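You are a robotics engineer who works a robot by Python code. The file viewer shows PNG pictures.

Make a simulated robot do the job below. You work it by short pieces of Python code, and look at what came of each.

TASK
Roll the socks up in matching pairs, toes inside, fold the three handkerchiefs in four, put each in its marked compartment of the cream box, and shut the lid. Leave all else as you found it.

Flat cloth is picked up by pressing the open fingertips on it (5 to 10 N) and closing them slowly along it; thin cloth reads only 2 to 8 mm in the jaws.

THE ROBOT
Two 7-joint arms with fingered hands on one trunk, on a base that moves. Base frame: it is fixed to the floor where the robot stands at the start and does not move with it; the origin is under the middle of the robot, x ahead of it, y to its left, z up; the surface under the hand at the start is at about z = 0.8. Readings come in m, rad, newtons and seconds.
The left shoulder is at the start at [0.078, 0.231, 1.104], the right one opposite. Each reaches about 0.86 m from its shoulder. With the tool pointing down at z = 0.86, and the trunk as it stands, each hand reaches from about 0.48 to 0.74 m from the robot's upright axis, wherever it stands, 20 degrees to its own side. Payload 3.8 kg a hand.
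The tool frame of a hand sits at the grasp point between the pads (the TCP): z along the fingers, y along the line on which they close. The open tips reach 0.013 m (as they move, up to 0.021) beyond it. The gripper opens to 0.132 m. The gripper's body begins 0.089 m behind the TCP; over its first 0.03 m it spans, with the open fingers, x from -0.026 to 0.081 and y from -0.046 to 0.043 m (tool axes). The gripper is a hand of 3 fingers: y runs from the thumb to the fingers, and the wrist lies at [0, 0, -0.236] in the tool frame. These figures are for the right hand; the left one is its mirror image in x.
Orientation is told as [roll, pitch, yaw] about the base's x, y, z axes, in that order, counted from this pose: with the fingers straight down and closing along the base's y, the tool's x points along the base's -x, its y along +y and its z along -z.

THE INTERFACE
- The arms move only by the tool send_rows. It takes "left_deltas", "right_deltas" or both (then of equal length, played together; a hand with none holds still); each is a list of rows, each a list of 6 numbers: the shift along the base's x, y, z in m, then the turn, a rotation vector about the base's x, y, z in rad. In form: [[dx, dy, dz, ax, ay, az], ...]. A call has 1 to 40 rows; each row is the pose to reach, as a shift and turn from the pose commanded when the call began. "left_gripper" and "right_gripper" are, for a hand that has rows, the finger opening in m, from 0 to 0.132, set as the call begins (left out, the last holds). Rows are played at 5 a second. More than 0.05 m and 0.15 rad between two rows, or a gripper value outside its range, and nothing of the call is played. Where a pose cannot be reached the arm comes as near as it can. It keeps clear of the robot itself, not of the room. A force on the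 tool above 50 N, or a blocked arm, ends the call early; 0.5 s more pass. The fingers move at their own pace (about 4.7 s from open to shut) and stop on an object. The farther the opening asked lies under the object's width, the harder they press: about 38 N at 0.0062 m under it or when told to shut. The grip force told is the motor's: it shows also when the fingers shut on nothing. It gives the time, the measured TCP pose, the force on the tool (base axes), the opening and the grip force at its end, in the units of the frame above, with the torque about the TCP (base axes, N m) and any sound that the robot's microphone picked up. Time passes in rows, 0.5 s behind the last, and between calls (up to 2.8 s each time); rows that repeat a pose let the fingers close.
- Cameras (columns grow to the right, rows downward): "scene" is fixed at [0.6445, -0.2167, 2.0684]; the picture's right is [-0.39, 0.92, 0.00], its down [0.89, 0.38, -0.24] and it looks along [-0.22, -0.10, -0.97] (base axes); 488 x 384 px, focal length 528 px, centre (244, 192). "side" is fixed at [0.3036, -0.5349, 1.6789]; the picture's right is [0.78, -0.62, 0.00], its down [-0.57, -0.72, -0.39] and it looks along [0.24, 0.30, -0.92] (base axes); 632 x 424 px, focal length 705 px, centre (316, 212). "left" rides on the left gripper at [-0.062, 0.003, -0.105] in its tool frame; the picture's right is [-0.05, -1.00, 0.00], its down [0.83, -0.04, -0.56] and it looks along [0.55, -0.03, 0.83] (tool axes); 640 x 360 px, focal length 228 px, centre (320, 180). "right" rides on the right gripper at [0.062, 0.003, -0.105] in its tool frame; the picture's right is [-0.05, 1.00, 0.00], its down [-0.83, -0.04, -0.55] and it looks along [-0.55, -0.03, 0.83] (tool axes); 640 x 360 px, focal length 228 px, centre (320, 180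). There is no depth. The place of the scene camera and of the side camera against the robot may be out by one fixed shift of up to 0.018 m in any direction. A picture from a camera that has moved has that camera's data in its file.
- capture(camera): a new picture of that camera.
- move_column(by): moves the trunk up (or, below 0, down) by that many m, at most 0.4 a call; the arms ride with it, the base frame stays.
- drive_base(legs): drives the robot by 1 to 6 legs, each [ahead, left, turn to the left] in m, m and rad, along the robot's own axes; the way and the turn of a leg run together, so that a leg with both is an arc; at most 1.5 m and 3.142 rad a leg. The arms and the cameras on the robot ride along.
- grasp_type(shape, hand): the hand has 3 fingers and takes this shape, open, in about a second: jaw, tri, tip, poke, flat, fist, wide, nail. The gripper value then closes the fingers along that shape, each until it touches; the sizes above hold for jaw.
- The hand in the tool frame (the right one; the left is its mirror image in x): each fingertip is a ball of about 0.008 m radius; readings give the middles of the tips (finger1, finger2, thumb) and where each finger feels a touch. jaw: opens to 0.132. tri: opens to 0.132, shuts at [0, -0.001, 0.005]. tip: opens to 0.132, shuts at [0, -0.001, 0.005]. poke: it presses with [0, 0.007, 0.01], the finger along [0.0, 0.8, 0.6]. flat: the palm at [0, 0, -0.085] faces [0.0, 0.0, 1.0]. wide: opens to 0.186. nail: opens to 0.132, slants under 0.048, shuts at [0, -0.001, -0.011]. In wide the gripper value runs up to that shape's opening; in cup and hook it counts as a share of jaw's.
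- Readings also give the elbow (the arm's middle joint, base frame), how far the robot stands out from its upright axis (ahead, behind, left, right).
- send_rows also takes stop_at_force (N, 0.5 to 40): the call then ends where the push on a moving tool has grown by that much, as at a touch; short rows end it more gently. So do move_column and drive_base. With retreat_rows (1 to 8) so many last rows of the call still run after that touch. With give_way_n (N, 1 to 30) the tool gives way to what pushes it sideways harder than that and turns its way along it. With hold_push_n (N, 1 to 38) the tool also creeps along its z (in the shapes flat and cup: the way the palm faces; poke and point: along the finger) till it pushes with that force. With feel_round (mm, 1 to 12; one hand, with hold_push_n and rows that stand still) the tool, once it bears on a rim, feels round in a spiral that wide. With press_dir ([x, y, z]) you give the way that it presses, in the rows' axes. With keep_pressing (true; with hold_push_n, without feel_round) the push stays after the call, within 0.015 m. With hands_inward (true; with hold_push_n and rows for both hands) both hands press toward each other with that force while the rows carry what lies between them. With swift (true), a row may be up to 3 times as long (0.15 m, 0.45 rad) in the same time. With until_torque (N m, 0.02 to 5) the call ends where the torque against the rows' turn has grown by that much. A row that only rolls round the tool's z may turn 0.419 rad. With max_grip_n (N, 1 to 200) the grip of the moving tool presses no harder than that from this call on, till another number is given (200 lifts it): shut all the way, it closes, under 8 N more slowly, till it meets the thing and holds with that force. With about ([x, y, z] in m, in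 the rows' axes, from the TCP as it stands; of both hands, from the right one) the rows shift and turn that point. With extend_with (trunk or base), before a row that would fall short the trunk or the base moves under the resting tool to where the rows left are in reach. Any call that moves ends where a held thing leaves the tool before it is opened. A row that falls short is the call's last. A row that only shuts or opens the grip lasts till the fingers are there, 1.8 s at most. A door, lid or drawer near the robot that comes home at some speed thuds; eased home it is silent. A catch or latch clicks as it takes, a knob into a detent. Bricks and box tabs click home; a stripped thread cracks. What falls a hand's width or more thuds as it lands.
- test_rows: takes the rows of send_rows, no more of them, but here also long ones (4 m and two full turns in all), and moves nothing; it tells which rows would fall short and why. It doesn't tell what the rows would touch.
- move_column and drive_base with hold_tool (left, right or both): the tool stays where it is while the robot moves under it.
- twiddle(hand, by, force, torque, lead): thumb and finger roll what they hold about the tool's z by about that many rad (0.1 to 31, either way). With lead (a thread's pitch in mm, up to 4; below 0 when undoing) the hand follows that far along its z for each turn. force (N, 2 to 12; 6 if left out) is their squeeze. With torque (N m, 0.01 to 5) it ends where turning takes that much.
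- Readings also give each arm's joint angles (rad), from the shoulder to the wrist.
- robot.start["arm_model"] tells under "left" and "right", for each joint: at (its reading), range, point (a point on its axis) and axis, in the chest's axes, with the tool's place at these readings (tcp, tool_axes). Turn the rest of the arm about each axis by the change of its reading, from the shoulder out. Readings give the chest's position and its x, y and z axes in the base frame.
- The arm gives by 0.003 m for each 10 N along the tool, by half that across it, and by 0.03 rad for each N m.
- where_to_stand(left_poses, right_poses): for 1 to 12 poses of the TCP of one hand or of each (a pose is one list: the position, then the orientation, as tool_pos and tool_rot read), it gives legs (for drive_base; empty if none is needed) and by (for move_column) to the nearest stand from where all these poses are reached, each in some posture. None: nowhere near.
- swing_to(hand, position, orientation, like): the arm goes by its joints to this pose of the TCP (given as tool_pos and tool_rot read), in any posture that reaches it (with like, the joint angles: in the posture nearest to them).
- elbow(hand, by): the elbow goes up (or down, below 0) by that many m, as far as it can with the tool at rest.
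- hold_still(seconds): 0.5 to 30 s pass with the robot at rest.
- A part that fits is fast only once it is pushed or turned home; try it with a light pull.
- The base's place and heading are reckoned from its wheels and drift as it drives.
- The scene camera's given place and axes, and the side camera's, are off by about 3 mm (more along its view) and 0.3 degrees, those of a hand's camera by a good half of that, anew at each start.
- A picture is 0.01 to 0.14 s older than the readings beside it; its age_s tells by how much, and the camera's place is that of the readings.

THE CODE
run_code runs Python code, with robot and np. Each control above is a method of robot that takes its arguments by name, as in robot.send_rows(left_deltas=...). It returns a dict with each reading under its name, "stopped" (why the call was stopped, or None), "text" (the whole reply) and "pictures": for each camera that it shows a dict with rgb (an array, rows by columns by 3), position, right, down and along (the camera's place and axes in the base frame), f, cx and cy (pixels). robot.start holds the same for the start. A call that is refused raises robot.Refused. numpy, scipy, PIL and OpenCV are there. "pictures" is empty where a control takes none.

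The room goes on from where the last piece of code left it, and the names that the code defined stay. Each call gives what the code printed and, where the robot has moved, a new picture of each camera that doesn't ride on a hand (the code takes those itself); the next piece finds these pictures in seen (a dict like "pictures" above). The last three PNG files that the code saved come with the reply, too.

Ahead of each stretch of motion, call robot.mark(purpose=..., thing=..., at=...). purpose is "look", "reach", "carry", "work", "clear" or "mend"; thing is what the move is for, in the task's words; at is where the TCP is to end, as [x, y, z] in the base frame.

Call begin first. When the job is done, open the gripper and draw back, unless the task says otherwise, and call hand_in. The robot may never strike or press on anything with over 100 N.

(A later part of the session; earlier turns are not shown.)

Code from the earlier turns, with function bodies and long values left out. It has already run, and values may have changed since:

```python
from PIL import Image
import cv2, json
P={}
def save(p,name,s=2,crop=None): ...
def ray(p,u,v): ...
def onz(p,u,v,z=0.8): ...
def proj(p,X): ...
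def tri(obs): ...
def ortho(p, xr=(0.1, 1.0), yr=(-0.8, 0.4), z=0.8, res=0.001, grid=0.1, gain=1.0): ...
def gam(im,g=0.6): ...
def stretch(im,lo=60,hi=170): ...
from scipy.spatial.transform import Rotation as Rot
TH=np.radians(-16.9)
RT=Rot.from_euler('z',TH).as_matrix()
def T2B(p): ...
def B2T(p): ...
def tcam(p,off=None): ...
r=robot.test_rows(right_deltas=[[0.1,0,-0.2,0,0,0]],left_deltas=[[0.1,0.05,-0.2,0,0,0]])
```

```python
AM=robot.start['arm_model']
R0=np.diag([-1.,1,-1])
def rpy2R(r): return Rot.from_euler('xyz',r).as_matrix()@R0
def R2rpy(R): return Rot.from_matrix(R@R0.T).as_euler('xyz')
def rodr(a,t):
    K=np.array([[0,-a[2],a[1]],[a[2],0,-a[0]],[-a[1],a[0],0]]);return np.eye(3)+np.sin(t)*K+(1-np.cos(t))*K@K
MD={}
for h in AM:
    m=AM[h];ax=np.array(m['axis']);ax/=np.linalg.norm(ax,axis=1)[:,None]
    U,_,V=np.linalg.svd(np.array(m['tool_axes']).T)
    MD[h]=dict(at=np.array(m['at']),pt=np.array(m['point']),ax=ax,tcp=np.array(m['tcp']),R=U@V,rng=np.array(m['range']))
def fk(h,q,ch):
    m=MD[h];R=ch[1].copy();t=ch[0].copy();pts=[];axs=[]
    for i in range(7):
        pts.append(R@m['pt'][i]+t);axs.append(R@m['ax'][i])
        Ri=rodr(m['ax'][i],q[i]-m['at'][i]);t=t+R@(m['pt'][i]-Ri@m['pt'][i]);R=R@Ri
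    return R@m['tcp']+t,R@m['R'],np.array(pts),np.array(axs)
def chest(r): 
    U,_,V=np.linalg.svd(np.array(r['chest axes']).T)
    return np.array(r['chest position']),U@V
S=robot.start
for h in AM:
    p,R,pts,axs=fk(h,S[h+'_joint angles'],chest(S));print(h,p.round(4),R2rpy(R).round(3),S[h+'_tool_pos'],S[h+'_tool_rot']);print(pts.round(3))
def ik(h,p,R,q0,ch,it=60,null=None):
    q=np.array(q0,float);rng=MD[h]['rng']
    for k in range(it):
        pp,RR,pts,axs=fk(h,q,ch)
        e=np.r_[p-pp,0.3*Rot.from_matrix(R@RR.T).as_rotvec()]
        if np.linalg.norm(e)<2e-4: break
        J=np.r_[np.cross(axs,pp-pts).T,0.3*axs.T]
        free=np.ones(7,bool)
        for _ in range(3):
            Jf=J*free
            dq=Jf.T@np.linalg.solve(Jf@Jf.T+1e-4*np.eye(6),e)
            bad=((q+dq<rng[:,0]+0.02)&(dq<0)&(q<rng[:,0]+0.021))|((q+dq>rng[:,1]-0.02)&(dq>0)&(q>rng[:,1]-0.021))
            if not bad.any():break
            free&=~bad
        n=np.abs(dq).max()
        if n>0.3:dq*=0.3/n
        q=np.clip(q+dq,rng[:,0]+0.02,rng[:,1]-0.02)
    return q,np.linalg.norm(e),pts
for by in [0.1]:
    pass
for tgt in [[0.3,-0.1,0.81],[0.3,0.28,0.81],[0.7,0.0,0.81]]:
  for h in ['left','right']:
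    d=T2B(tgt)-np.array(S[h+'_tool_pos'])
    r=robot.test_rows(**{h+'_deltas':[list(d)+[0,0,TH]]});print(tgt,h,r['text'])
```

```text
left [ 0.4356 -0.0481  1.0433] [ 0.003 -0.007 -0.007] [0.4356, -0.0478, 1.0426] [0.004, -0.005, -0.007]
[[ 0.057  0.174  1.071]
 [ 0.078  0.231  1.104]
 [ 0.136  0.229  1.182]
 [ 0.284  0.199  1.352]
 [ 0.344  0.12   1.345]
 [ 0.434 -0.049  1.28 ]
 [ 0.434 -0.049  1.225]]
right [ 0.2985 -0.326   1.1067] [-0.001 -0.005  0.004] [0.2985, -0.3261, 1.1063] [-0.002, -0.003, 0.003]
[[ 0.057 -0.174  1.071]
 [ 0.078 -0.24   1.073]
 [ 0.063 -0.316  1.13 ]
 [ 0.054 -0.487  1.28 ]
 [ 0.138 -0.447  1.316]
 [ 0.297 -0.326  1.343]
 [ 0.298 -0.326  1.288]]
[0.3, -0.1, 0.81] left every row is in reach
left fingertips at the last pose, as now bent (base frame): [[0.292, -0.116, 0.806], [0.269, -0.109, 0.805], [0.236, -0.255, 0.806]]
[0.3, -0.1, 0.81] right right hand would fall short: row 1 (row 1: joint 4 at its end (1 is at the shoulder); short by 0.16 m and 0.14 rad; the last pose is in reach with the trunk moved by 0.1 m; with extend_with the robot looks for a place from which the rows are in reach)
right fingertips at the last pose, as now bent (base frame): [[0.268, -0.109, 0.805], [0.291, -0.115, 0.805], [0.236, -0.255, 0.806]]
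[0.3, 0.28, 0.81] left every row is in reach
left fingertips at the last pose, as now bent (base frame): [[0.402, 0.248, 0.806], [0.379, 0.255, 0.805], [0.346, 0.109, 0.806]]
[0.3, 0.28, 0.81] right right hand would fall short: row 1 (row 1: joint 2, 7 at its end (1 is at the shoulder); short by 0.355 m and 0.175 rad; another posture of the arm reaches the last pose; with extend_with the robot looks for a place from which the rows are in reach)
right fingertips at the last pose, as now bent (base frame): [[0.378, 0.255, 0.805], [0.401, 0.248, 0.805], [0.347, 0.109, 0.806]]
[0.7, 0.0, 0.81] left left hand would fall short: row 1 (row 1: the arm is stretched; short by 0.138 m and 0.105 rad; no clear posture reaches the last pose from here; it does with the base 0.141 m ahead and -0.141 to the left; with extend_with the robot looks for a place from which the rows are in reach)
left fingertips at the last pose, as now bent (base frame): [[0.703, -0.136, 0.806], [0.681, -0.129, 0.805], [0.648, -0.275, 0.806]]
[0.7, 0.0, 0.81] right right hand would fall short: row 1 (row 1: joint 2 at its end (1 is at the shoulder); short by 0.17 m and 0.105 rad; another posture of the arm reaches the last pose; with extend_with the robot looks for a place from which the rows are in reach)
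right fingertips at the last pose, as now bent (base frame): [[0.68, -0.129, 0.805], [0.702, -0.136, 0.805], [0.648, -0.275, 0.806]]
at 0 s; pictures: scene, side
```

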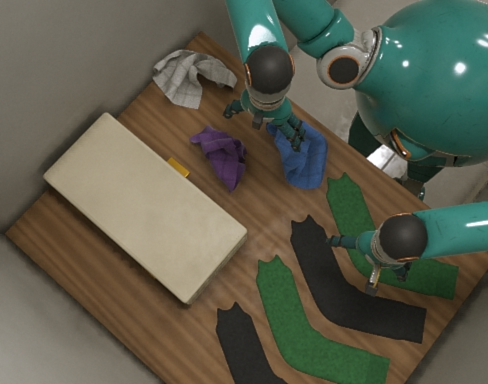

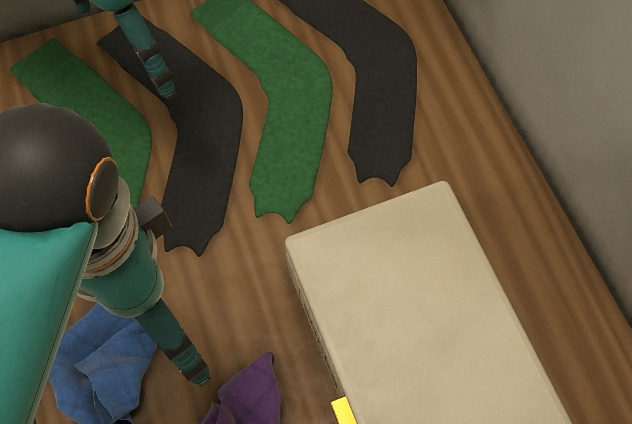

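```python
def Rt(yaw=0,tilt=None):
    # tool orientation in table frame; yaw deg; tilt = rotvec (table frame) applied after
    R=Rot.from_euler('z',np.radians(yaw)).as_matrix()@R0
    if tilt is not None: R=Rot.from_rotvec(np.radians(tilt)).as_matrix()@R
    return R
def mkchest(A,B,hd=0,x=0.0395,z=1.0803,pitch=0.4567):
    Rz=Rot.from_euler('z',np.radians(hd)).as_matrix()
    return np.array([A,B,0])+Rz@np.array([x,0,z]),Rz@Rot.from_euler('y',pitch).as_matrix()
def family(h,p,R,ch,n=150,seed=0):
    rs=np.random.RandomState(seed);rng=MD[h]['rng'];out=[]
    for i in range(n):
        q0=rng[:,0]+rs.rand(7)*(rng[:,1]-rng[:,0])
        q,e,pts=ik(h,np.array(p),R,q0,ch,it=50)
        if e<1e-3: out.append((q,pts))
    return out
def showfam(h,p,R,ch,n=100):
    f=family(h,p,R,ch,n)
    f.sort(key=lambda a:a[1][3][2])
    print(h,p,len(f))
    last=None
    for q,pts in f:
        if last is None or np.linalg.norm(pts[3]-last)>0.07:
            print('   el',pts[3].round(2),'q',q.round(2));last=pts[3]
ch=mkchest(0,-0.1)
showfam('left',[0.45,0.27,0.81],Rt(0),ch,60)
showfam('right',[0.45,-0.05,0.81],Rt(0),ch,60)
ch=mkchest(0,-0.1,x=0.02,z=1.18,pitch=0.2)
showfam('left',[0.45,0.27,0.81],Rt(0),ch,60)
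showfam('right',[0.45,-0.05,0.81],Rt(0),ch,60)
```

```text
left [0.45, 0.27, 0.81] 37
   el [0.35 0.01 0.94] q [ 1.63 -0.18  1.36  1.98 -1.19 -1.99  0.28]
   el [0.21 0.4  0.94] q [ 0.79  1.11 -0.05  1.94 -1.92  1.98 -0.97]
   el [0.35 0.01 0.94] q [ 1.63 -0.18  1.37  1.98 -1.2  -1.98  0.28]
   el [0.21 0.4  0.94] q [ 0.79  1.12 -0.05  1.94 -1.92  1.98 -0.97]
   el [0.35 0.01 0.94] q [ 1.64 -0.18  1.37  1.98 -1.2  -1.98  0.28]
   el [0.2  0.41 0.95] q [ 0.79  1.17 -0.1   1.94 -1.87  1.92 -0.95]
   el [ 0.35 -0.    0.96] q [ 1.73 -0.19  1.49  1.98 -1.26 -1.88  0.24]
   el [0.2  0.43 1.  ] q [ 0.84  1.34 -0.26  1.95 -1.75  1.74 -0.9 ]
   el [0.21 0.44 1.08] q [ 1.14  1.59 -0.76  1.96 -1.58  1.44 -0.87]
   el [0.21 0.41 1.16] q [-1.13  2.18  1.33  1.82  1.73 -1.17  2.2 ]
   el [0.37 0.01 1.17] q [ 2.41  0.04  2.31  1.97 -1.69 -1.13  0.17]
   el [0.22 0.39 1.19] q [-0.73  2.24  0.85  1.84  1.86 -1.04  2.17]
   el [0.24 0.34 1.25] q [-0.36  2.48  0.29  1.86  2.19 -0.77  2.  ]
right [0.45, -0.05, 0.81] 10
   el [ 0.38 -0.32  0.94] q [ 1.53  0.32 -0.82  1.64 -2.07  1.99  2.96]
   el [ 0.4  -0.32  1.16] q [ 2.25  0.54 -1.76  1.65  1.81 -1.15 -0.07]
   el [ 0.32 -0.19  1.27] q [ 2.77  0.19 -2.49  1.64  2.84 -0.61 -0.69]
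left [0.45, 0.27, 0.81] 31
   el [0.18 0.33 0.95] q [ 0.5   0.69 -0.02  1.77 -2.39  1.98 -1.27]
   el [0.27 0.06 0.95] q [ 0.98 -0.22  1.07  1.79  2.39  1.98 -2.51]
   el [0.17 0.34 0.95] q [ 0.5   0.72 -0.04  1.76  0.78 -1.96  1.89]
   el [0.27 0.05 0.95] q [ 1.   -0.23  1.11  1.79 -0.78 -1.96  0.61]
   el [0.17 0.34 0.96] q [ 0.5   0.74 -0.06  1.77 -2.34  1.95 -1.23]
   el [0.27 0.04 0.96] q [ 1.03 -0.24  1.15  1.79 -0.81 -1.94  0.59]
   el [0.18 0.37 0.98] q [ 0.52  0.86 -0.18  1.77  0.93 -1.85  2.  ]
   el [0.3  0.02 1.  ] q [ 1.24 -0.3   1.44  1.79 -0.99 -1.77  0.45]
   el [0.18 0.39 1.01] q [ 0.55  0.98 -0.3   1.77 -2.1   1.74 -1.07]
   el [0.3  0.01 1.01] q [ 1.28 -0.3   1.5   1.8  -1.02 -1.73  0.43]
   el [0.18 0.4  1.04] q [ 0.59  1.07 -0.41  1.77 -2.02  1.65 -1.02]
   el [0.21 0.42 1.13] q [ 0.88  1.32 -0.94  1.79  1.36 -1.32  2.23]
   el [0.28 0.36 1.28] q [ 1.93  1.25 -2.41  1.78 -1.31  0.65 -0.93]
right [0.45, -0.05, 0.81] 11
   el [ 0.28 -0.28  0.95] q [ 0.96 -0.01 -0.6   1.44 -2.66  1.98  2.54]
   el [ 0.32 -0.32  1.  ] q [ 1.14  0.19 -0.9   1.44 -2.28  1.8   2.78]
   el [ 0.39 -0.3   1.2 ] q [ 1.85  0.34 -1.87  1.45  1.74 -1.   -0.14]
   el [ 0.35 -0.21  1.28] q [ 2.19  0.12 -2.36  1.44 -0.71  0.6   2.69]
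at 0 s; pictures: none, as the robot has not moved
```

```python
save(P['right'],'a.png',8,crop=(170,115,270,180))
save(P['right'],'b.png',8,crop=(290,135,370,215))
save(P['left'],'c.png',6,crop=(480,0,640,150))
PT={c:tcam(P[c]) for c in P}
print(tri([(PT['scene'],741/3,692/3),(PT['side'],286,239),(PT['right'],692/2,376/2)]))
print(onz(PT['left'],998/2,150/2,0.802),onz(PT['right'],686/2,316/2,0.802),onz(PT['right'],216/2,214/2,0.802))
```

```text
(array([ 0.52154409, -0.14371366,  0.90908859]), [array([ 0.2, -0.5]), array([2.1, 1.7]), array([1.8, 0.3])])
[ 0.52079581 -0.15045318  0.802     ] [ 0.52303509 -0.14231284  0.802     ] [ 0.52759566 -0.57841991  0.802     ]
at 0 s; pictures: a.png, b.png, c.png
```

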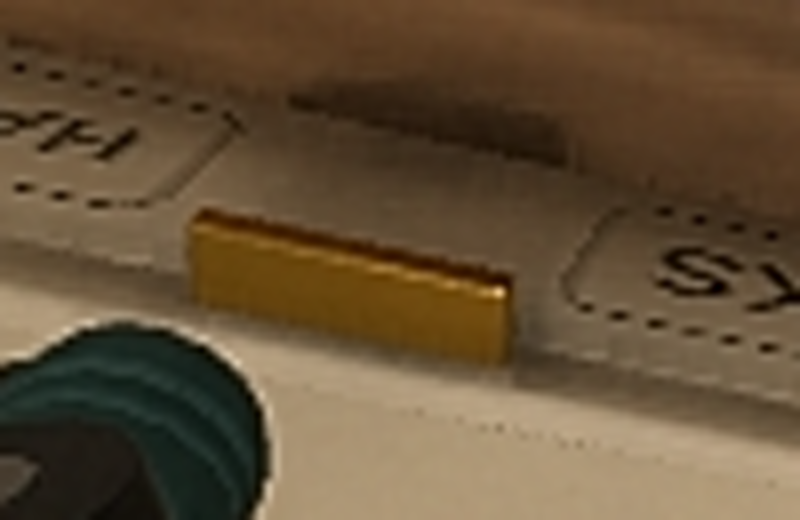

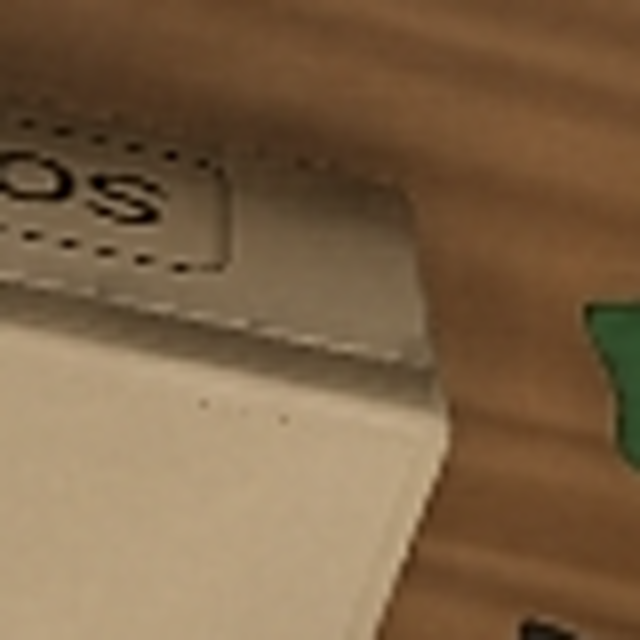

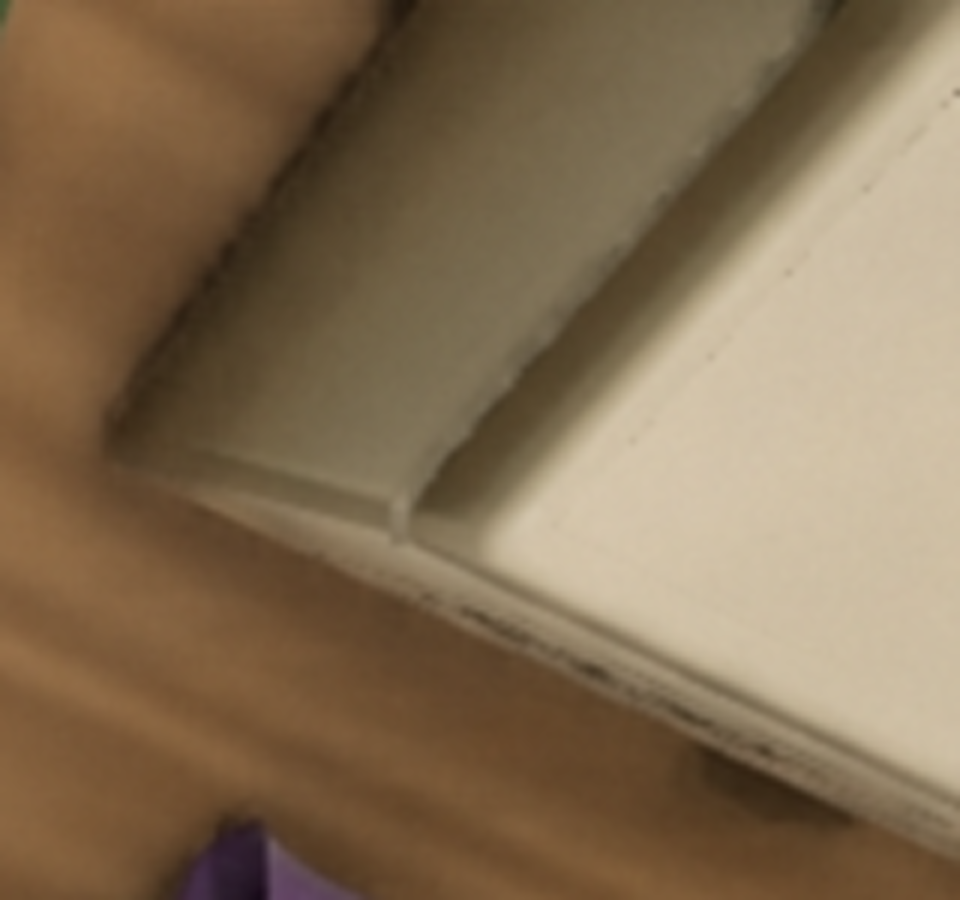

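```python
def onax(p,u,v,ax,val):
    o,d=ray(p,u,v); return o+d*(val-o[ax])/d[ax]
for n,u,v in [('bot',341,158.75),('seam',344,180.6),('top',345.6,186.5),('rootL',194.4,153.1),('rootR',233.1,160.6)]:
    print(n,onax(PT['right'],u,v,0,0.523).round(4))
for n,u,v in [('fL',194,142.8),('fR',233.4,151.3),('bL',195.6,141.2),('bR',234,149.3)]:
    print(n,onax(PT['right'],u,v,0,0.502).round(4))
print(onz(PT['scene'],570/3,518/3,0.9),onz(PT['scene'],514/3,473/3,0.9),onz(PT['scene'],558/3,531/3,0.9))
print(onz(PT['scene'],462/3,835/3,0.89))
def chT(r):
    c=chest(r);return B2T(c[0]),RT.T@c[1]
def poseT(r,h): return B2T(r[h+'_tool_pos']),RT.T@rpy2R(r[h+'_tool_rot'])
from scipy.spatial.transform import Slerp
def interp(p0,R0_,p1,R1,n):
    sl=Slerp([0,1],Rot.from_matrix([R0_,R1]))
    return [(np.array(p0)+(np.array(p1)-np.array(p0))*t,sl(t).as_matrix()) for t in np.linspace(0,1,n+1)[1:]]
def track(h,q,ch,poses,every=1,pr=True):
    out=[]
    for i,(p,R) in enumerate(poses):
        q,e,pts=ik(h,np.array(p),R,q,ch)
        out.append((q,e,pts))
        if pr and (i%every==0 or i==len(poses)-1): print(i,np.round(p,3),'e%.3f'%e,'el',pts[3].round(2),'wr',pts[5].round(2),'q',q.round(2))
    return out
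ch=chT(S);p,R=poseT(S,'right')
def lidR(pitch): return Rt(90,[0,-(90-pitch),0])
print(lidR(30)[:,2])
path=interp(p,R,[0.47,-0.36,0.91],lidR(35),12)+[([0.73-0.222*np.cos(f),-0.36,0.895+0.222*np.sin(f)],lidR(35+20*f/1.83)) for f in np.linspace(0,1.83,12)]
_=track('right',S['right_joint angles'],ch,path)
```

```text
bot [ 0.523  -0.147   0.8073]
seam [ 0.523  -0.1477  0.8859]
top [ 0.523  -0.1464  0.9029]
rootL [ 0.523  -0.3884  0.8983]
rootR [ 0.523  -0.3309  0.8965]
fL [ 0.502  -0.3855  0.9039]
fR [ 0.502  -0.329   0.9038]
bL [ 0.502  -0.3856  0.8983]
bR [ 0.502  -0.3301  0.8976]
[ 0.50253796 -0.33169846  0.9       ] [ 0.50332461 -0.38881224  0.9       ] [ 0.5162179  -0.33186396  0.9       ]
[ 0.73435449 -0.23413554  0.89      ]
[ 0.8660254  0.        -0.5      ]
0 [ 0.388 -0.236  1.09 ] e0.000 el [ 0.19 -0.46  1.27] wr [ 0.37 -0.23  1.33] q [ 1.16  2.31 -0.13  2.19 -0.79  1.69  2.16]
1 [ 0.395 -0.248  1.074] e0.000 el [ 0.19 -0.47  1.26] wr [ 0.36 -0.23  1.31] q [ 1.28  2.29 -0.24  2.27 -0.89  1.66  2.09]
2 [ 0.403 -0.259  1.057] e0.000 el [ 0.18 -0.47  1.25] wr [ 0.35 -0.23  1.29] q [ 1.39  2.31 -0.38  2.36 -0.99  1.59  2.  ]
3 [ 0.41  -0.27   1.041] e0.000 el [ 0.16 -0.48  1.25] wr [ 0.34 -0.24  1.26] q [ 1.47  2.36 -0.51  2.45 -1.1   1.51  1.9 ]
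4 [ 0.418 -0.281  1.025] e0.006 el [ 0.12 -0.45  1.28] wr [ 0.33 -0.25  1.24] q [ 1.33  2.55 -0.54  2.49 -1.14  1.25  1.72]
5 [ 0.425 -0.293  1.008] e0.024 el [ 0.12 -0.45  1.28] wr [ 0.34 -0.26  1.23] q [ 1.34  2.55 -0.64  2.49 -1.25  1.17  1.62]
6 [ 0.433 -0.304  0.992] e0.040 el [ 0.12 -0.46  1.27] wr [ 0.35 -0.28  1.21] q [ 1.37  2.55 -0.77  2.49 -1.37  1.08  1.51]
7 [ 0.44  -0.315  0.975] e0.053 el [ 0.12 -0.47  1.26] wr [ 0.35 -0.3   1.19] q [ 1.44  2.55 -0.95  2.49 -1.51  0.98  1.39]
8 [ 0.448 -0.326  0.959] e0.061 el [ 0.11 -0.48  1.24] wr [ 0.35 -0.33  1.16] q [ 1.6   2.55 -1.21  2.49 -1.68  0.88  1.25]
9 [ 0.455 -0.338  0.943] e0.065 el [ 0.1  -0.51  1.17] wr [ 0.35 -0.35  1.13] q [ 1.77  2.55 -1.5   2.49 -1.9   0.78  1.14]
10 [ 0.463 -0.349  0.926] e0.066 el [ 0.12 -0.47  1.26] wr [ 0.34 -0.38  1.07] q [ 1.64  2.55 -1.69  2.49 -2.32  0.47  1.3 ]
11 [ 0.47 -0.36  0.91] e0.047 el [ 0.1  -0.49  1.21] wr [ 0.32 -0.39  1.04] q [ 1.66  2.55 -1.84  2.49 -2.84  0.42  1.59]
12 [ 0.508 -0.36   0.895] e0.016 el [ 0.09 -0.51  1.16] wr [ 0.32 -0.37  1.03] q [ 1.96  2.55 -2.07  2.49 -2.84  0.55  1.44]
13 [ 0.511 -0.36   0.932] e0.018 el [ 0.1  -0.49  1.22] wr [ 0.34 -0.37  1.08] q [ 1.62  2.55 -1.66  2.49 -2.59  0.46  1.46]
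14 [ 0.52  -0.36   0.968] e0.019 el [ 0.1  -0.51  1.17] wr [ 0.35 -0.36  1.11] q [ 1.64  2.55 -1.48  2.49 -2.17  0.56  1.16]
15 [ 0.535 -0.36   1.001] e0.000 el [ 0.1  -0.51  1.16] wr [ 0.36 -0.36  1.15] q [ 2.06  2.55 -1.57  2.44 -1.92  0.87  0.87]
16 [ 0.555 -0.36   1.032] e0.000 el [ 0.12 -0.51  1.17] wr [ 0.38 -0.36  1.19] q [ 2.06  2.46 -1.45  2.33 -1.78  0.97  0.79]
17 [ 0.58  -0.36   1.059] e0.000 el [ 0.16 -0.51  1.17] wr [ 0.41 -0.36  1.22] q [ 2.06  2.35 -1.36  2.2  -1.68  1.07  0.73]
18 [ 0.61  -0.36   1.082] e0.000 el [ 0.2  -0.51  1.18] wr [ 0.45 -0.36  1.25] q [ 2.06  2.23 -1.3   2.05 -1.63  1.16  0.68]
19 [ 0.642 -0.36   1.099] e0.000 el [ 0.23 -0.5   1.18] wr [ 0.48 -0.36  1.27] q [ 2.07  2.11 -1.26  1.88 -1.61  1.23  0.61]
20 [ 0.677 -0.36   1.111] e0.000 el [ 0.27 -0.48  1.18] wr [ 0.52 -0.36  1.29] q [ 2.07  1.98 -1.24  1.7  -1.61  1.29  0.55]
21 [ 0.714 -0.36   1.116] e0.000 el [ 0.31 -0.46  1.19] wr [ 0.57 -0.36  1.3 ] q [ 2.08  1.85 -1.23  1.5  -1.61  1.34  0.47]
22 [ 0.751 -0.36   1.116] e0.000 el [ 0.35 -0.44  1.19] wr [ 0.61 -0.36  1.31] q [ 2.09  1.71 -1.23  1.29 -1.62  1.37  0.37]
23 [ 0.787 -0.36   1.11 ] e0.000 el [ 0.38 -0.41  1.19] wr [ 0.65 -0.36  1.3 ] q [ 2.11  1.57 -1.24  1.04 -1.64  1.38  0.26]
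at 0 s; pictures: none, as the robot has not moved
```

```python
def nullwalk(h,p,R,q,ch,step=0.06,n=120):
    rng=MD[h]['rng'];p=np.array(p)
    q,e,pts=ik(h,p,R,q,ch,it=150)
    if e>1e-3: return []
    res=[(q,pts)]
    for sgn in (1,-1):
        qq=q.copy();prev=None;side=[]
        for k in range(n):
            pp,RR,pts,axs=fk(h,qq,ch)
            J=np.r_[np.cross(axs,pp-pts).T,axs.T]
            v=np.linalg.svd(J)[2][-1]
            if prev is None: v=v*sgn*np.sign(v[2] if abs(v[2])>1e-6 else 1)
            elif v@prev<0: v=-v
            prev=v;q2=qq+step*v
            if (q2<rng[:,0]+0.02).any() or (q2>rng[:,1]-0.02).any():break
            qq,e,pts=ik(h,p,R,q2,ch,it=10);side.append((qq,pts))
        res=res+side if sgn==1 else side[::-1]+res
    return res
def showwalk(h,p,R,q,ch,k=5):
    w=nullwalk(h,p,R,q,ch)
    print(h,p,len(w))
    if w:
        for i in np.unique(np.linspace(0,len(w)-1,k).astype(int)): print('    el',w[i][1][3].round(2),'q',w[i][0].round(2))
qL=np.array(S['left_joint angles']);qR=np.array(S['right_joint angles'])
for st in [(0,-0.12,0),(0,-0.15,10)]:
    print('STAND',st);ch=mkchest(*st)
    showwalk('left',[0.70,0.26,0.81],Rt(24,[-8,-15,0]),qL,ch)
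    showwalk('left',[0.43,0.26,0.81],Rt(24,[-8,0,0]),qL,ch)
    showwalk('left',[0.43,0.26,0.81],Rt(24,[-8,-15,0]),qL,ch)
    showwalk('right',[0.70,-0.03,0.81],Rt(152,[15,-20,0]),qR-[0,0,0,0,0,0,2.3],ch)
    showwalk('right',[0.43,-0.03,0.81],Rt(152),qR-[0,0,0,0,0,0,2.3],ch)
```

```text
STAND (0, -0.12, 0)
left [0.7, 0.26, 0.81] 71
    el [0.37 0.26 1.16] q [ 2.2   0.99 -2.53  0.9  -0.34  0.82 -1.35]
    el [0.35 0.3  1.12] q [ 1.96  1.13 -1.86  0.91 -0.98  0.98 -1.1 ]
    el [0.34 0.31 1.05] q [ 1.62  1.1  -1.06  0.91 -1.55  1.25 -1.01]
    el [0.34 0.29 0.99] q [ 1.41  0.89 -0.33  0.9  -2.12  1.53 -1.08]
    el [0.36 0.22 0.95] q [ 1.41  0.58  0.36  0.9  -2.82  1.74 -1.34]
left [0.43, 0.26, 0.81] 67
    el [0.2 0.4 1.2] q [ 2.57  1.71 -2.52  1.96 -1.24  0.95 -0.69]
    el [0.18 0.41 1.16] q [ 1.96  1.79 -1.81  1.98 -1.32  1.09 -0.64]
    el [0.18 0.42 1.13] q [ 1.29  1.77 -1.05  1.98 -1.36  1.19 -0.62]
    el [0.17 0.43 1.07] q [ 0.74  1.6  -0.34  1.95 -1.48  1.41 -0.58]
    el [0.18 0.39 0.92] q [ 0.65  1.07  0.15  1.94 -1.84  1.98 -0.64]
left [0.43, 0.26, 0.81] 83
    el [0.13 0.43 1.16] q [ 2.63  1.95 -2.55  2.16 -1.64  0.84 -0.5 ]
    el [0.13 0.43 1.16] q [ 1.79  1.94 -1.69  2.19 -1.59  0.83 -0.5 ]
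    el [0.13 0.42 1.17] q [ 0.91  1.94 -0.79  2.17 -1.52  0.81 -0.5 ]
    el [0.15 0.4  1.21] q [ 0.11  2.11 -0.1   2.12 -1.38  0.62 -0.54]
    el [0.21 0.31 1.29] q [-0.06  2.54 -0.22  2.11 -0.56  0.23 -1.18]
right [0.7, -0.03, 0.81] 0
right [0.43, -0.03, 0.81] 0
STAND (0, -0.15, 10)
left [0.7, 0.26, 0.81] 0
left [0.43, 0.26, 0.81] 58
    el [0.2  0.35 1.22] q [ 2.51  1.36 -2.53  1.77 -0.96  0.84 -0.92]
    el [0.17 0.38 1.17] q [ 2.1   1.51 -1.93  1.78 -1.23  1.08 -0.77]
    el [0.16 0.4  1.11] q [ 1.62  1.52 -1.3   1.78 -1.37  1.28 -0.71]
    el [0.15 0.4  1.04] q [ 1.18  1.38 -0.67  1.77 -1.55  1.54 -0.69]
    el [0.16 0.36 0.93] q [ 0.95  1.01 -0.12  1.75 -1.89  1.96 -0.75]
left [0.43, 0.26, 0.81] 69
    el [0.14 0.38 1.21] q [ 2.53  1.57 -2.51  1.99 -1.37  0.64 -0.66]
    el [0.12 0.4  1.15] q [ 1.92  1.69 -1.75  2.01 -1.5   0.86 -0.62]
    el [0.11 0.41 1.11] q [ 1.28  1.65 -0.98  2.   -1.57  1.04 -0.61]
    el [0.1  0.41 1.  ] q [ 0.79  1.37 -0.26  1.98 -1.75  1.4  -0.65]
    el [0.13 0.33 0.86] q [ 0.76  0.81  0.18  1.97 -2.14  1.96 -0.87]
right [0.7, -0.03, 0.81] 0
right [0.43, -0.03, 0.81] 0
at 0 s; pictures: none, as the robot has not moved
```

```python
robot.mark(purpose='reach',thing='lid of the cream box',at=list(map(float,T2B([0.47,-0.36,0.91]))))
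r=robot.move_column(by=0.1)
print(r['text'])
LAST=r
```

```text
t: 1.0
left_tool_pos: [0.4329, -0.0481, 1.0669]
left_tool_rot: [0.005, -0.023, -0.007]
left_wrist_force: [0.7, -0.2, -0.3]
left_torque: [0.03, 0.12, -0.01]
left_width: 0.1319
left_finger_force: 0.1
left_shape: jaw
left_fingertips: [[-0.0116, 0.074, 0.0051], [0.012, 0.0736, 0.0045], [-0.0004, -0.0746, 0.0044]]
left_joint angles: [2.831, 0.614, -1.95, 1.536, -0.688, 1.312, -0.403]
left_elbow: [0.2972, 0.2138, 1.3549]
right_tool_pos: [0.2949, -0.3266, 1.129]
right_tool_rot: [0.004, -0.012, 0.005]
right_wrist_force: [-0.2, -0.1, -0.2]
right_torque: [0.02, -0.02, 0.0]
right_width: 0.1319
right_finger_force: 0.1
right_shape: jaw
right_fingertips: [[0.0121, 0.0737, 0.0047], [-0.0114, 0.0746, 0.0045], [0.0005, -0.0747, 0.0049]]
right_joint angles: [1.019, 2.398, -0.07, 2.089, -0.648, 1.665, 2.154]
right_elbow: [0.0391, -0.475, 1.3099]
the left forearm leant on something, up to 26 N
trunk travel left (down, up): [-0.397, 0.084]
robot x, y, heading: [0.0, 0.0015, 0.0]
stands out: [0.52, 0.28, 0.3, 0.55]
chest position: [0.0336, -0.0004, 1.097]
chest axes: [[0.9119, 0.0001, -0.4104], [0.0, 1.0, 0.0002], [0.4104, -0.0002, 0.9119]]
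stops so far: 1
stopped: the arm was blocked (no touch is felt); the commanded pose is now the measured one
at 1 s; pictures: scene, side
```

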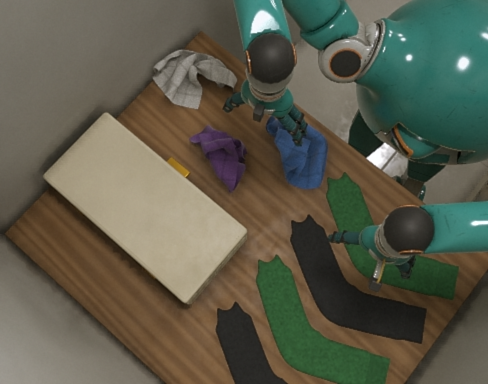

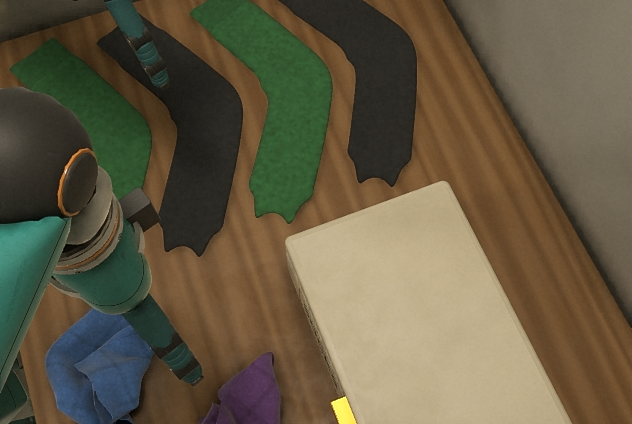

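```python
LOG=[S,LAST]
for h in ['left','right']:
    q0=np.array(S[h+'_joint angles']);q1=np.array(LAST[h+'_joint angles'])
    p,R,pts,axs=fk(h,q1,chT(LAST))
    q,e,pp=ik(h,p,R,q0,chT(LAST))
    print(h,'actual',(q1-q0).round(3),'minnorm',(q-q0).round(3),'el',pts[3].round(3),pp[3].round(3))
    print(pts.round(3))
for c in ['left','right','scene']:
    P[c]=robot.capture(camera=c)['pictures'][c]
save(P['left'],'left.png',2)
save(P['right'],'right.png',2)
save(gam(P['scene']['rgb']),'scene.png',6,crop=(320,60,488,240))
print(onz(tcam(P['scene']),1265/3,580/3,0.08))
```

```text
left actual [-0.119  0.042  0.151 -0.009 -0.138  0.073  0.094] minnorm [-0.02  -0.007 -0.002 -0.012  0.003  0.003 -0.009] el [0.221 0.29  1.355] [0.205 0.268 1.373]
[[-1.000e-03  1.810e-01  1.089e+00]
 [ 3.000e-03  2.420e-01  1.121e+00]
 [ 6.300e-02  2.630e-01  1.194e+00]
 [ 2.210e-01  2.900e-01  1.355e+00]
 [ 2.980e-01  2.270e-01  1.354e+00]
 [ 4.240e-01  7.700e-02  1.303e+00]
 [ 4.250e-01  7.700e-02  1.248e+00]]
right actual [-0.06   0.058 -0.011 -0.019  0.031 -0.038 -0.061] minnorm [-0.051 -0.004  0.021 -0.018  0.004  0.002 -0.008] el [ 0.174 -0.444  1.31 ] [ 0.187 -0.452  1.299]
[[ 0.1   -0.152  1.089]
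 [ 0.138 -0.209  1.09 ]
 [ 0.142 -0.284  1.152]
 [ 0.174 -0.444  1.31 ]
 [ 0.247 -0.384  1.344]
 [ 0.374 -0.229  1.365]
 [ 0.375 -0.228  1.31 ]]
[-0.13846358  0.19267316  0.08      ]
at 1 s; pictures: left.png, right.png, scene.png
```

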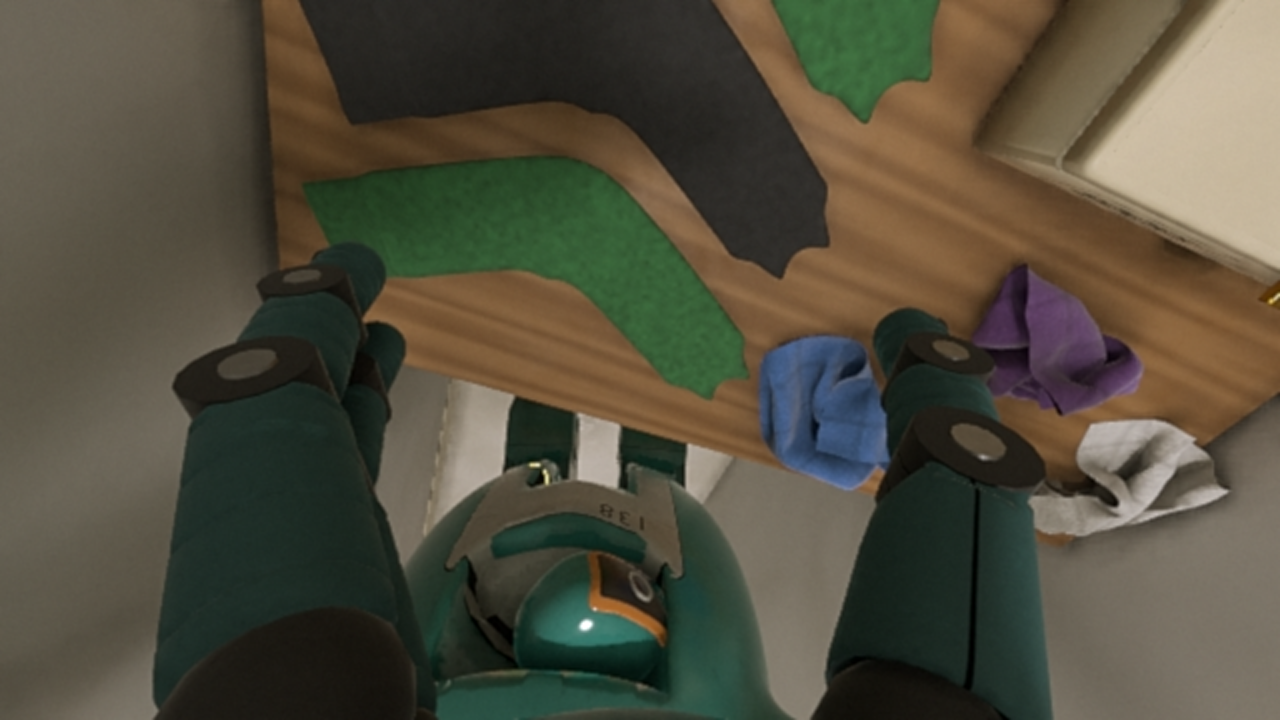

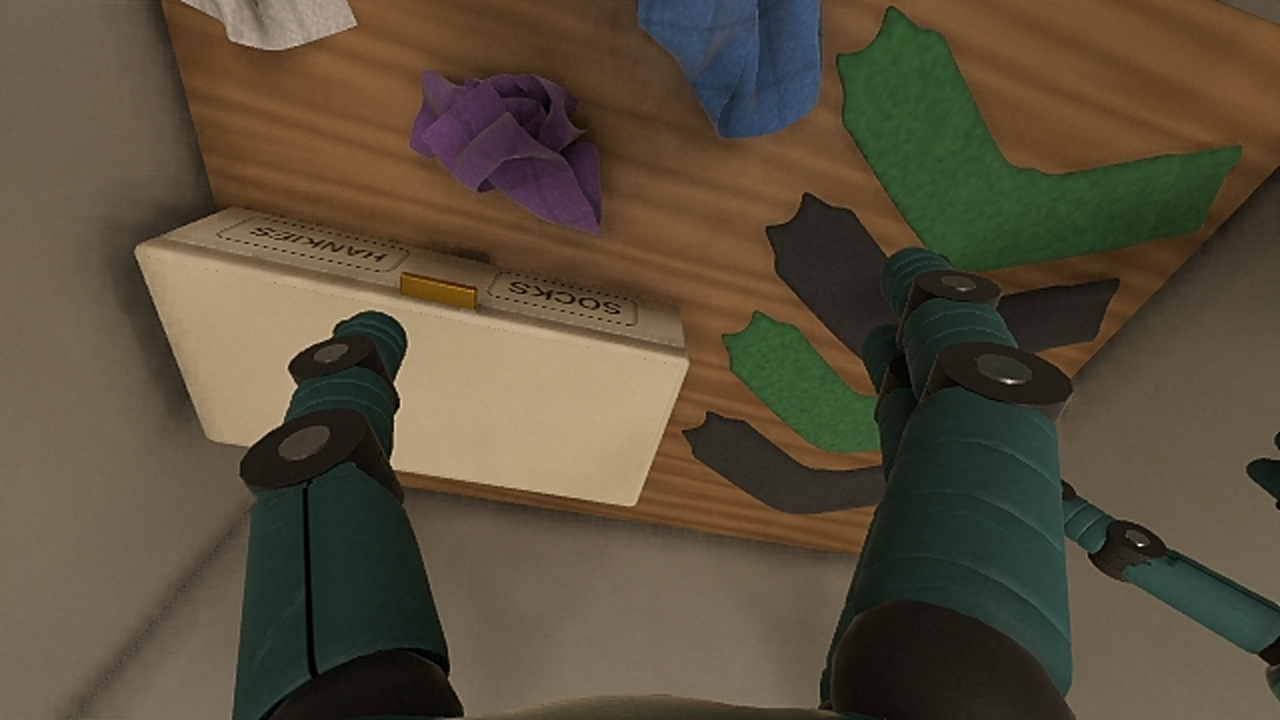

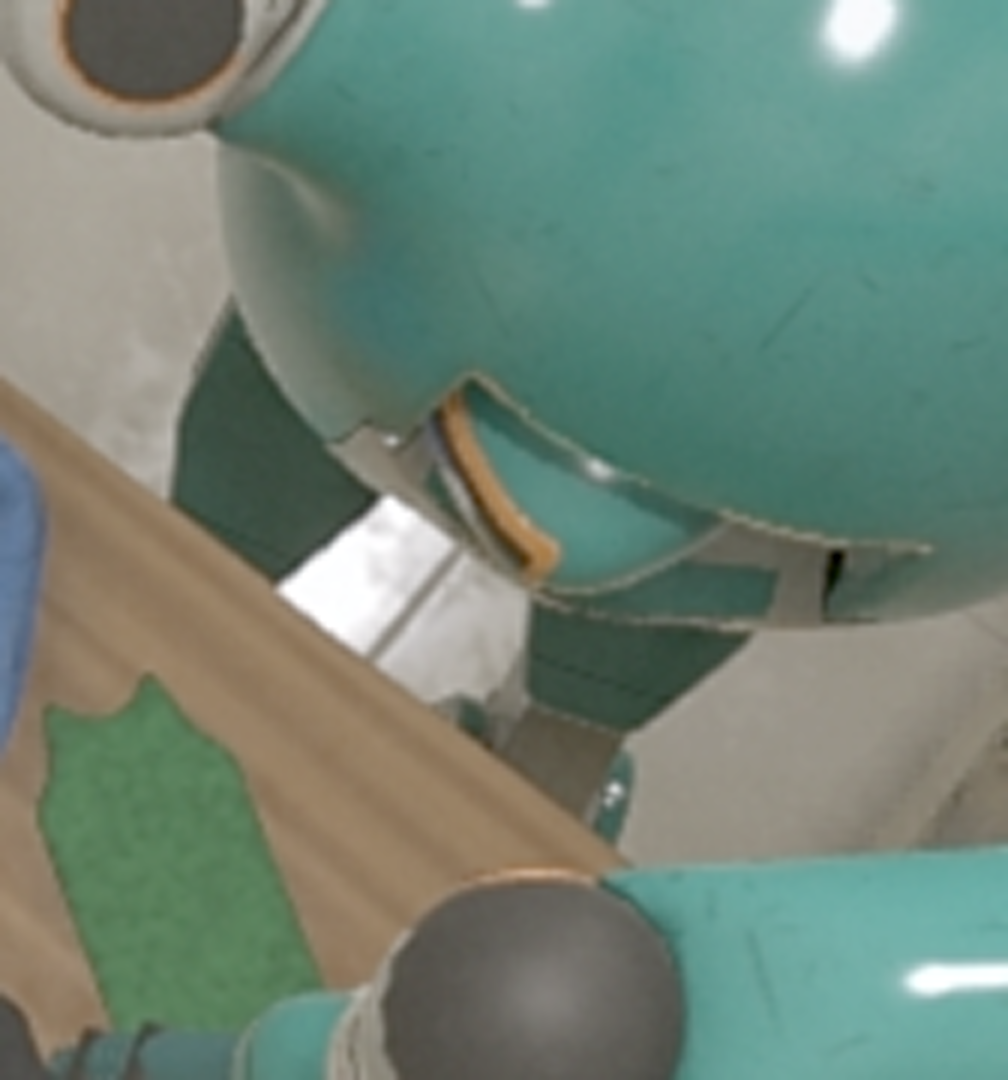

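```python
WL,WR=0.275,-0.51
QREST={'left':np.zeros(7),'right':np.zeros(7)};KN=0.05
def step_ik(h,p,R,q,ch,k=None):
    k=KN if k is None else k
    pp,RR,pts,axs=fk(h,q,ch)
    J=np.r_[np.cross(axs,pp-pts).T,axs.T];v=np.linalg.svd(J)[2][-1]
    rng=MD[h]['rng']
    q=np.clip(q-k*v*(v@(q-QREST[h])),rng[:,0]+0.02,rng[:,1]-0.02)
    return ik(h,np.array(p),R,q,ch,it=30)
def attract(h,p,R,q,ch):
    q,e,pts=ik(h,np.array(p),R,q,ch,it=150)
    for i in range(60): q,e,pts=step_ik(h,p,R,q,ch,0.15)
    return q,e,pts
UP=dict(x=0.0,z=1.18,pitch=0.25)
qd=np.array([0.8,0.4,-0.3,1.6,0.5,-1.7,0.])
for st in [(0,-0.1,0),(-0.1,-0.1,0)]:
  ch=mkchest(*st,**UP);print(st)
  for h,p,R in [('left',[0.29,0.26,0.81],Rt(24)),('left',[0.29,0.26,0.81],Rt(-156)),('left',[0.43,0.26,0.81],Rt(24)),('left',[0.43,0.26,0.81],Rt(-156)),('left',[0.56,0.26,0.81],Rt(-156,[0,-15,0])),('left',[0.70,0.26,0.81],Rt(-156,[0,-35,0])),
              ('right',[0.29,-0.03,0.81],Rt(-28)),('right',[0.43,-0.03,0.81],Rt(-28)),('right',[0.56,-0.03,0.81],Rt(-28,[10,-15,0])),('right',[0.7,-0.03,0.81],Rt(-28,[20,-35,0])),
              ('right',[0.5,-0.36,0.9],Rt(-90,[0,-60,0])),('right',[0.787,-0.36,1.11],Rt(-90,[0,-45,0])),('right',[0.62,-0.25,0.84],Rt(0,[0,-15,0])),('right',[0.62,-0.47,0.82],Rt(-90,[0,-15,0]))]:
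    q0=qd.copy()
    q,e,pts=attract(h,p,R,q0,ch);print(h,p,'e%.3f'%e,'el',pts[3].round(2),'q',q.round(2))
```

```text
(0, -0.1, 0)
left [0.29, 0.26, 0.81] e0.000 el [0.03 0.37 0.94] q [ 0.13  0.78  0.09  2.26  0.87 -1.99  2.47]
left [0.29, 0.26, 0.81] e0.000 el [0.05 0.43 1.04] q [ 0.14  1.16 -0.13  2.26  1.09 -1.65 -0.44]
left [0.43, 0.26, 0.81] e0.000 el [0.16 0.33 0.95] q [ 0.55  0.7  -0.03  1.78  0.76 -1.99  2.32]
left [0.43, 0.26, 0.81] e0.000 el [0.16 0.37 0.98] q [ 0.57  0.86 -0.18  1.78  0.93 -1.86 -0.7 ]
left [0.56, 0.26, 0.81] e0.000 el [0.21 0.32 0.97] q [ 0.75  0.72 -0.16  1.47  0.7  -1.6  -0.88]
left [0.7, 0.26, 0.81] e0.000 el [0.27 0.27 0.99] q [ 0.94  0.58 -0.14  1.03  0.55 -1.09 -1.05]
right [0.29, -0.03, 0.81] e0.000 el [ 0.26 -0.31  0.95] q [ 1.    0.13 -1.01  1.85  0.77 -1.99  0.46]
right [0.43, -0.03, 0.81] e0.000 el [ 0.25 -0.25  0.95] q [ 1.01 -0.1  -0.53  1.37  0.36 -1.99 -0.17]
right [0.56, -0.03, 0.81] e0.000 el [ 0.26 -0.24  0.97] q [ 1.06 -0.14 -0.24  1.15  0.14 -1.58 -0.47]
right [0.7, -0.03, 0.81] e0.000 el [ 0.3  -0.24  1.02] q [ 1.26 -0.08 -0.15  0.65  0.22 -0.88 -0.61]
right [0.5, -0.36, 0.9] e0.000 el [ 0.05 -0.37  0.85] q [ 0.23  0.1   0.08  2.28  0.06 -1.21  0.05]
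right [0.787, -0.36, 1.11] e0.000 el [ 0.36 -0.37  1.13] q [ 1.51  0.4   0.15  0.91  0.18 -1.4   0.05]
right [0.62, -0.25, 0.84] e0.000 el [ 0.3  -0.38  0.99] q [ 1.09  0.34 -0.32  1.24  0.45 -1.68 -1.08]
right [0.62, -0.47, 0.82] e0.000 el [ 0.27 -0.45  0.98] q [ 0.95  0.47  0.15  1.15  0.35 -1.64 -0.05]
(-0.1, -0.1, 0)
left [0.29, 0.26, 0.81] e0.000 el [0.02 0.35 0.94] q [ 0.43  0.75 -0.01  1.93  0.82 -1.99  2.39]
left [0.29, 0.26, 0.81] e0.000 el [0.03 0.39 0.99] q [ 0.45  0.94 -0.18  1.93  0.99 -1.82 -0.61]
left [0.43, 0.26, 0.81] e0.000 el [0.15 0.24 0.95] q [ 0.86  0.41  0.21  1.33  0.28 -1.99  1.94]
left [0.43, 0.26, 0.81] e0.000 el [0.14 0.3  0.99] q [ 0.85  0.67 -0.15  1.33  0.71 -1.85 -0.94]
left [0.56, 0.26, 0.81] e0.000 el [0.2  0.25 1.02] q [ 1.1   0.54 -0.06  0.85  0.5  -1.45 -1.15]
left [0.7, 0.26, 0.81] e0.055 el [0.25 0.18 1.09] q [ 1.37  0.6  -1.13  0.36  1.44 -0.68 -1.14]
right [0.29, -0.03, 0.81] e0.000 el [ 0.16 -0.28  0.95] q [ 1.01  0.02 -0.73  1.54  0.57 -1.99  0.06]
right [0.43, -0.03, 0.81] e0.000 el [ 0.19 -0.2   1.02] q [ 1.28 -0.21 -0.16  0.81  0.14 -1.75 -0.46]
right [0.56, -0.03, 0.81] e0.013 el [ 0.23 -0.19  1.13] q [ 1.5  -0.07 -0.31  0.37  0.44 -1.18 -0.55]
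right [0.7, -0.03, 0.81] e0.120 el [ 0.22 -0.21  1.07] q [ 1.48  0.1  -1.4   0.35  1.46 -0.55 -0.5 ]
right [0.5, -0.36, 0.9] e0.000 el [ 0.04 -0.38  0.87] q [ 0.5   0.14  0.12  1.95  0.06 -1.14  0.07]
right [0.787, -0.36, 1.11] e0.064 el [ 0.27 -0.36  1.21] q [ 1.88  0.43 -0.61  0.06  0.83 -0.9   0.01]
right [0.62, -0.25, 0.84] e0.011 el [ 0.25 -0.3   1.1 ] q [ 1.64  0.18  0.07  0.06  0.15 -1.14 -1.41]
right [0.62, -0.47, 0.82] e0.021 el [ 0.26 -0.4   1.13] q [ 1.35  0.46  0.25  0.4   0.18 -1.29 -0.19]
at 1 s; pictures: none, as the robot has not moved
```

```python
from scipy.optimize import minimize
def segdist(P_,a,b):
    t=np.clip((P_-a)@(b-a)/max((b-a)@(b-a),1e-9),0,1);return np.linalg.norm(P_-a-t[...,None]*(b-a),axis=-1)
def swingeval(h,q0,q1,ch,n=16):
    F=[fk(h,q0+(q1-q0)*t,ch) for t in np.linspace(0,1,n)]
    tcp=np.array([f[0] for f in F]);el=np.array([f[2][3] for f in F]);wr=np.array([f[2][5] for f in F])
    return tcp,el,wr,segdist(tcp,tcp[0],tcp[-1]).max(),min(tcp[0,2],tcp[-1,2])-tcp[:,2].min(),F
ch=chT(LAST);qL=np.array(LAST['left_joint angles']);qR=np.array(LAST['right_joint angles'])
cc=ch[0]+ch[1]@np.array([0,0,0.0])
def relu(x): return np.maximum(x,0)
def costL(q):
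    tcp,el,wr,dev,sink,F=swingeval('left',qL,q,ch,10)
    c=100*relu(dev-0.16)**2+100*relu(sink-0.03)**2
    c+=300*(relu(el[1:,1]-np.maximum(0.24,0.29-0.02*np.arange(1,10)))**2).sum()+100*(relu(wr[:,1]-0.25)**2).sum()+100*(relu(tcp[:,1]-0.22)**2).sum()
    c+=100*(relu(-0.05-tcp[:,1])**2).sum()+100*(relu(0.96-el[:,2])**2).sum()+100*(relu(0.98-tcp[:,2])**2).sum()
    c+=0.02*((q-np.array([1.2,0.1,-0.3,1.4,0.3,-1.4,1.0]))**2*np.array([1,1,1,1,1,1,0.1])).sum()
    return c
res=minimize(costL,np.array([1.2,0.1,-0.3,1.4,0.3,-1.4,1.0]),bounds=[(a+0.1,b-0.1) for a,b in MD['left']['rng']])
qL1=res.x;print(res.fun,qL1.round(2))
tcp,el,wr,dev,sink,F=swingeval('left',qL,qL1,ch,9);print(dev,sink);print(np.c_[tcp,el,wr].round(2));print(F[-1][1].round(2))
def costR(q):
    tcp,el,wr,dev,sink,F=swingeval('right',qR,q,ch,10)
    c=100*relu(dev-0.16)**2+100*relu(sink-0.03)**2
    c+=100*(relu(tcp[:,1]+0.1)**2).sum()+100*(relu(-0.45-tcp[:,1])**2).sum()+100*(relu(0.96-el[:,2])**2).sum()+100*(relu(1.0-tcp[:,2])**2).sum()
    c+=100*relu(-0.33-el[-1,1])**2
    c+=0.02*((q-np.array([1.0,0.3,0,1.7,0,-1.3,0.3]))**2*np.array([1,1,1,1,1,1,0.1])).sum()
    return c
res=minimize(costR,np.array([1.0,0.3,0,1.7,0,-1.3,0.3]),bounds=[(a+0.1,b-0.1) for a,b in MD['right']['rng']])
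qR1=res.x;print(res.fun,qR1.round(2))
tcp,el,wr,dev,sink,F=swingeval('right',qR,qR1,ch,13);print(dev,sink);print(np.c_[tcp,el,wr].round(3));print(F[-1][1].round(2))
```

```text
0.13926993134393398 [ 2.03 -0.22 -2.31  0.13 -0.1  -1.18  1.  ]
0.1579728970342898 0.03210785146886952
[[ 0.43  0.08  1.07  0.22  0.29  1.36  0.42  0.08  1.3 ]
 [ 0.51  0.02  1.04  0.25  0.27  1.33  0.47  0.08  1.27]
 [ 0.6  -0.03  1.03  0.28  0.25  1.29  0.51  0.08  1.23]
 [ 0.69 -0.05  1.04  0.3   0.23  1.25  0.55  0.07  1.19]
 [ 0.76 -0.05  1.06  0.31  0.21  1.21  0.57  0.07  1.14]
 [ 0.8  -0.04  1.09  0.32  0.19  1.17  0.59  0.06  1.1 ]
 [ 0.81 -0.01  1.12  0.32  0.17  1.12  0.59  0.05  1.06]
 [ 0.79  0.03  1.15  0.32  0.15  1.08  0.59  0.04  1.03]
 [ 0.74  0.06  1.17  0.3   0.13  1.04  0.58  0.02  1.  ]]
[[-0.71  0.15  0.69]
 [-0.04 -0.98  0.17]
 [ 0.7   0.09  0.71]]
0.033360862351665514 [ 1.38  0.93 -0.59  1.28 -0.7  -0.97  0.3 ]
0.16137204300144045 0.0
[[ 0.377 -0.227  1.129  0.174 -0.444  1.31   0.374 -0.229  1.365]
 [ 0.429 -0.181  1.138  0.2   -0.461  1.285  0.402 -0.253  1.361]
 [ 0.481 -0.142  1.161  0.227 -0.472  1.257  0.431 -0.275  1.351]
 [ 0.533 -0.114  1.194  0.254 -0.478  1.229  0.462 -0.291  1.334]
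 [ 0.585 -0.099  1.23   0.282 -0.478  1.2    0.494 -0.301  1.313]
 [ 0.638 -0.097  1.263  0.309 -0.473  1.171  0.526 -0.304  1.287]
 [ 0.69  -0.106  1.285  0.334 -0.462  1.142  0.557 -0.299  1.258]
 [ 0.741 -0.122  1.295  0.359 -0.446  1.115  0.586 -0.287  1.227]
 [ 0.787 -0.14   1.291  0.381 -0.425  1.089  0.612 -0.266  1.194]
 [ 0.826 -0.155  1.272  0.401 -0.399  1.065  0.634 -0.238  1.161]
 [ 0.856 -0.166  1.24   0.418 -0.369  1.044  0.651 -0.202  1.129]
 [ 0.875 -0.17   1.2    0.431 -0.335  1.025  0.662 -0.161  1.098]
 [ 0.881 -0.165  1.156  0.44  -0.299  1.008  0.667 -0.114  1.069]]
[[ 0.41  0.1   0.91]
 [ 0.25  0.94 -0.22]
 [-0.88  0.32  0.36]]
at 1 s; pictures: none, as the robot has not moved
```

```python
def bearing(p,pts):
    out=[]
    for u,v in pts:
        o,d=ray(p,u,v);out.append(d[1]/d[0])
    return o,out
print(bearing(PT['right'],[(248/2,510/2),(160/2,612/2),(72/2,718/2)]))
print(bearing(tcam(P['right']),[(248/2,505/2),(140/2,610/2),(60/2,695/2)]))
save(stretch(PT['scene']['rgb'],70,170),'a.png',8,crop=(260,0,360,70))
save(stretch(PT['scene']['rgb'],40,130),'b.png',8,crop=(430,140,488,230))
save(stretch(PT['scene']['rgb'],50,130),'c.png',8,crop=(0,180,70,270))
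```

```text
(array([ 0.32024136, -0.24049108,  1.211     ]), [np.float64(-0.6218644675293071), np.float64(-0.6219921357561853), np.float64(-0.617895572646269)])
(array([ 0.31610165, -0.24268944,  1.2333    ]), [np.float64(-0.6216958338868896), np.float64(-0.6476763794814755), np.float64(-0.6532652374501757)])
at 1 s; pictures: a.png, b.png, c.png
```

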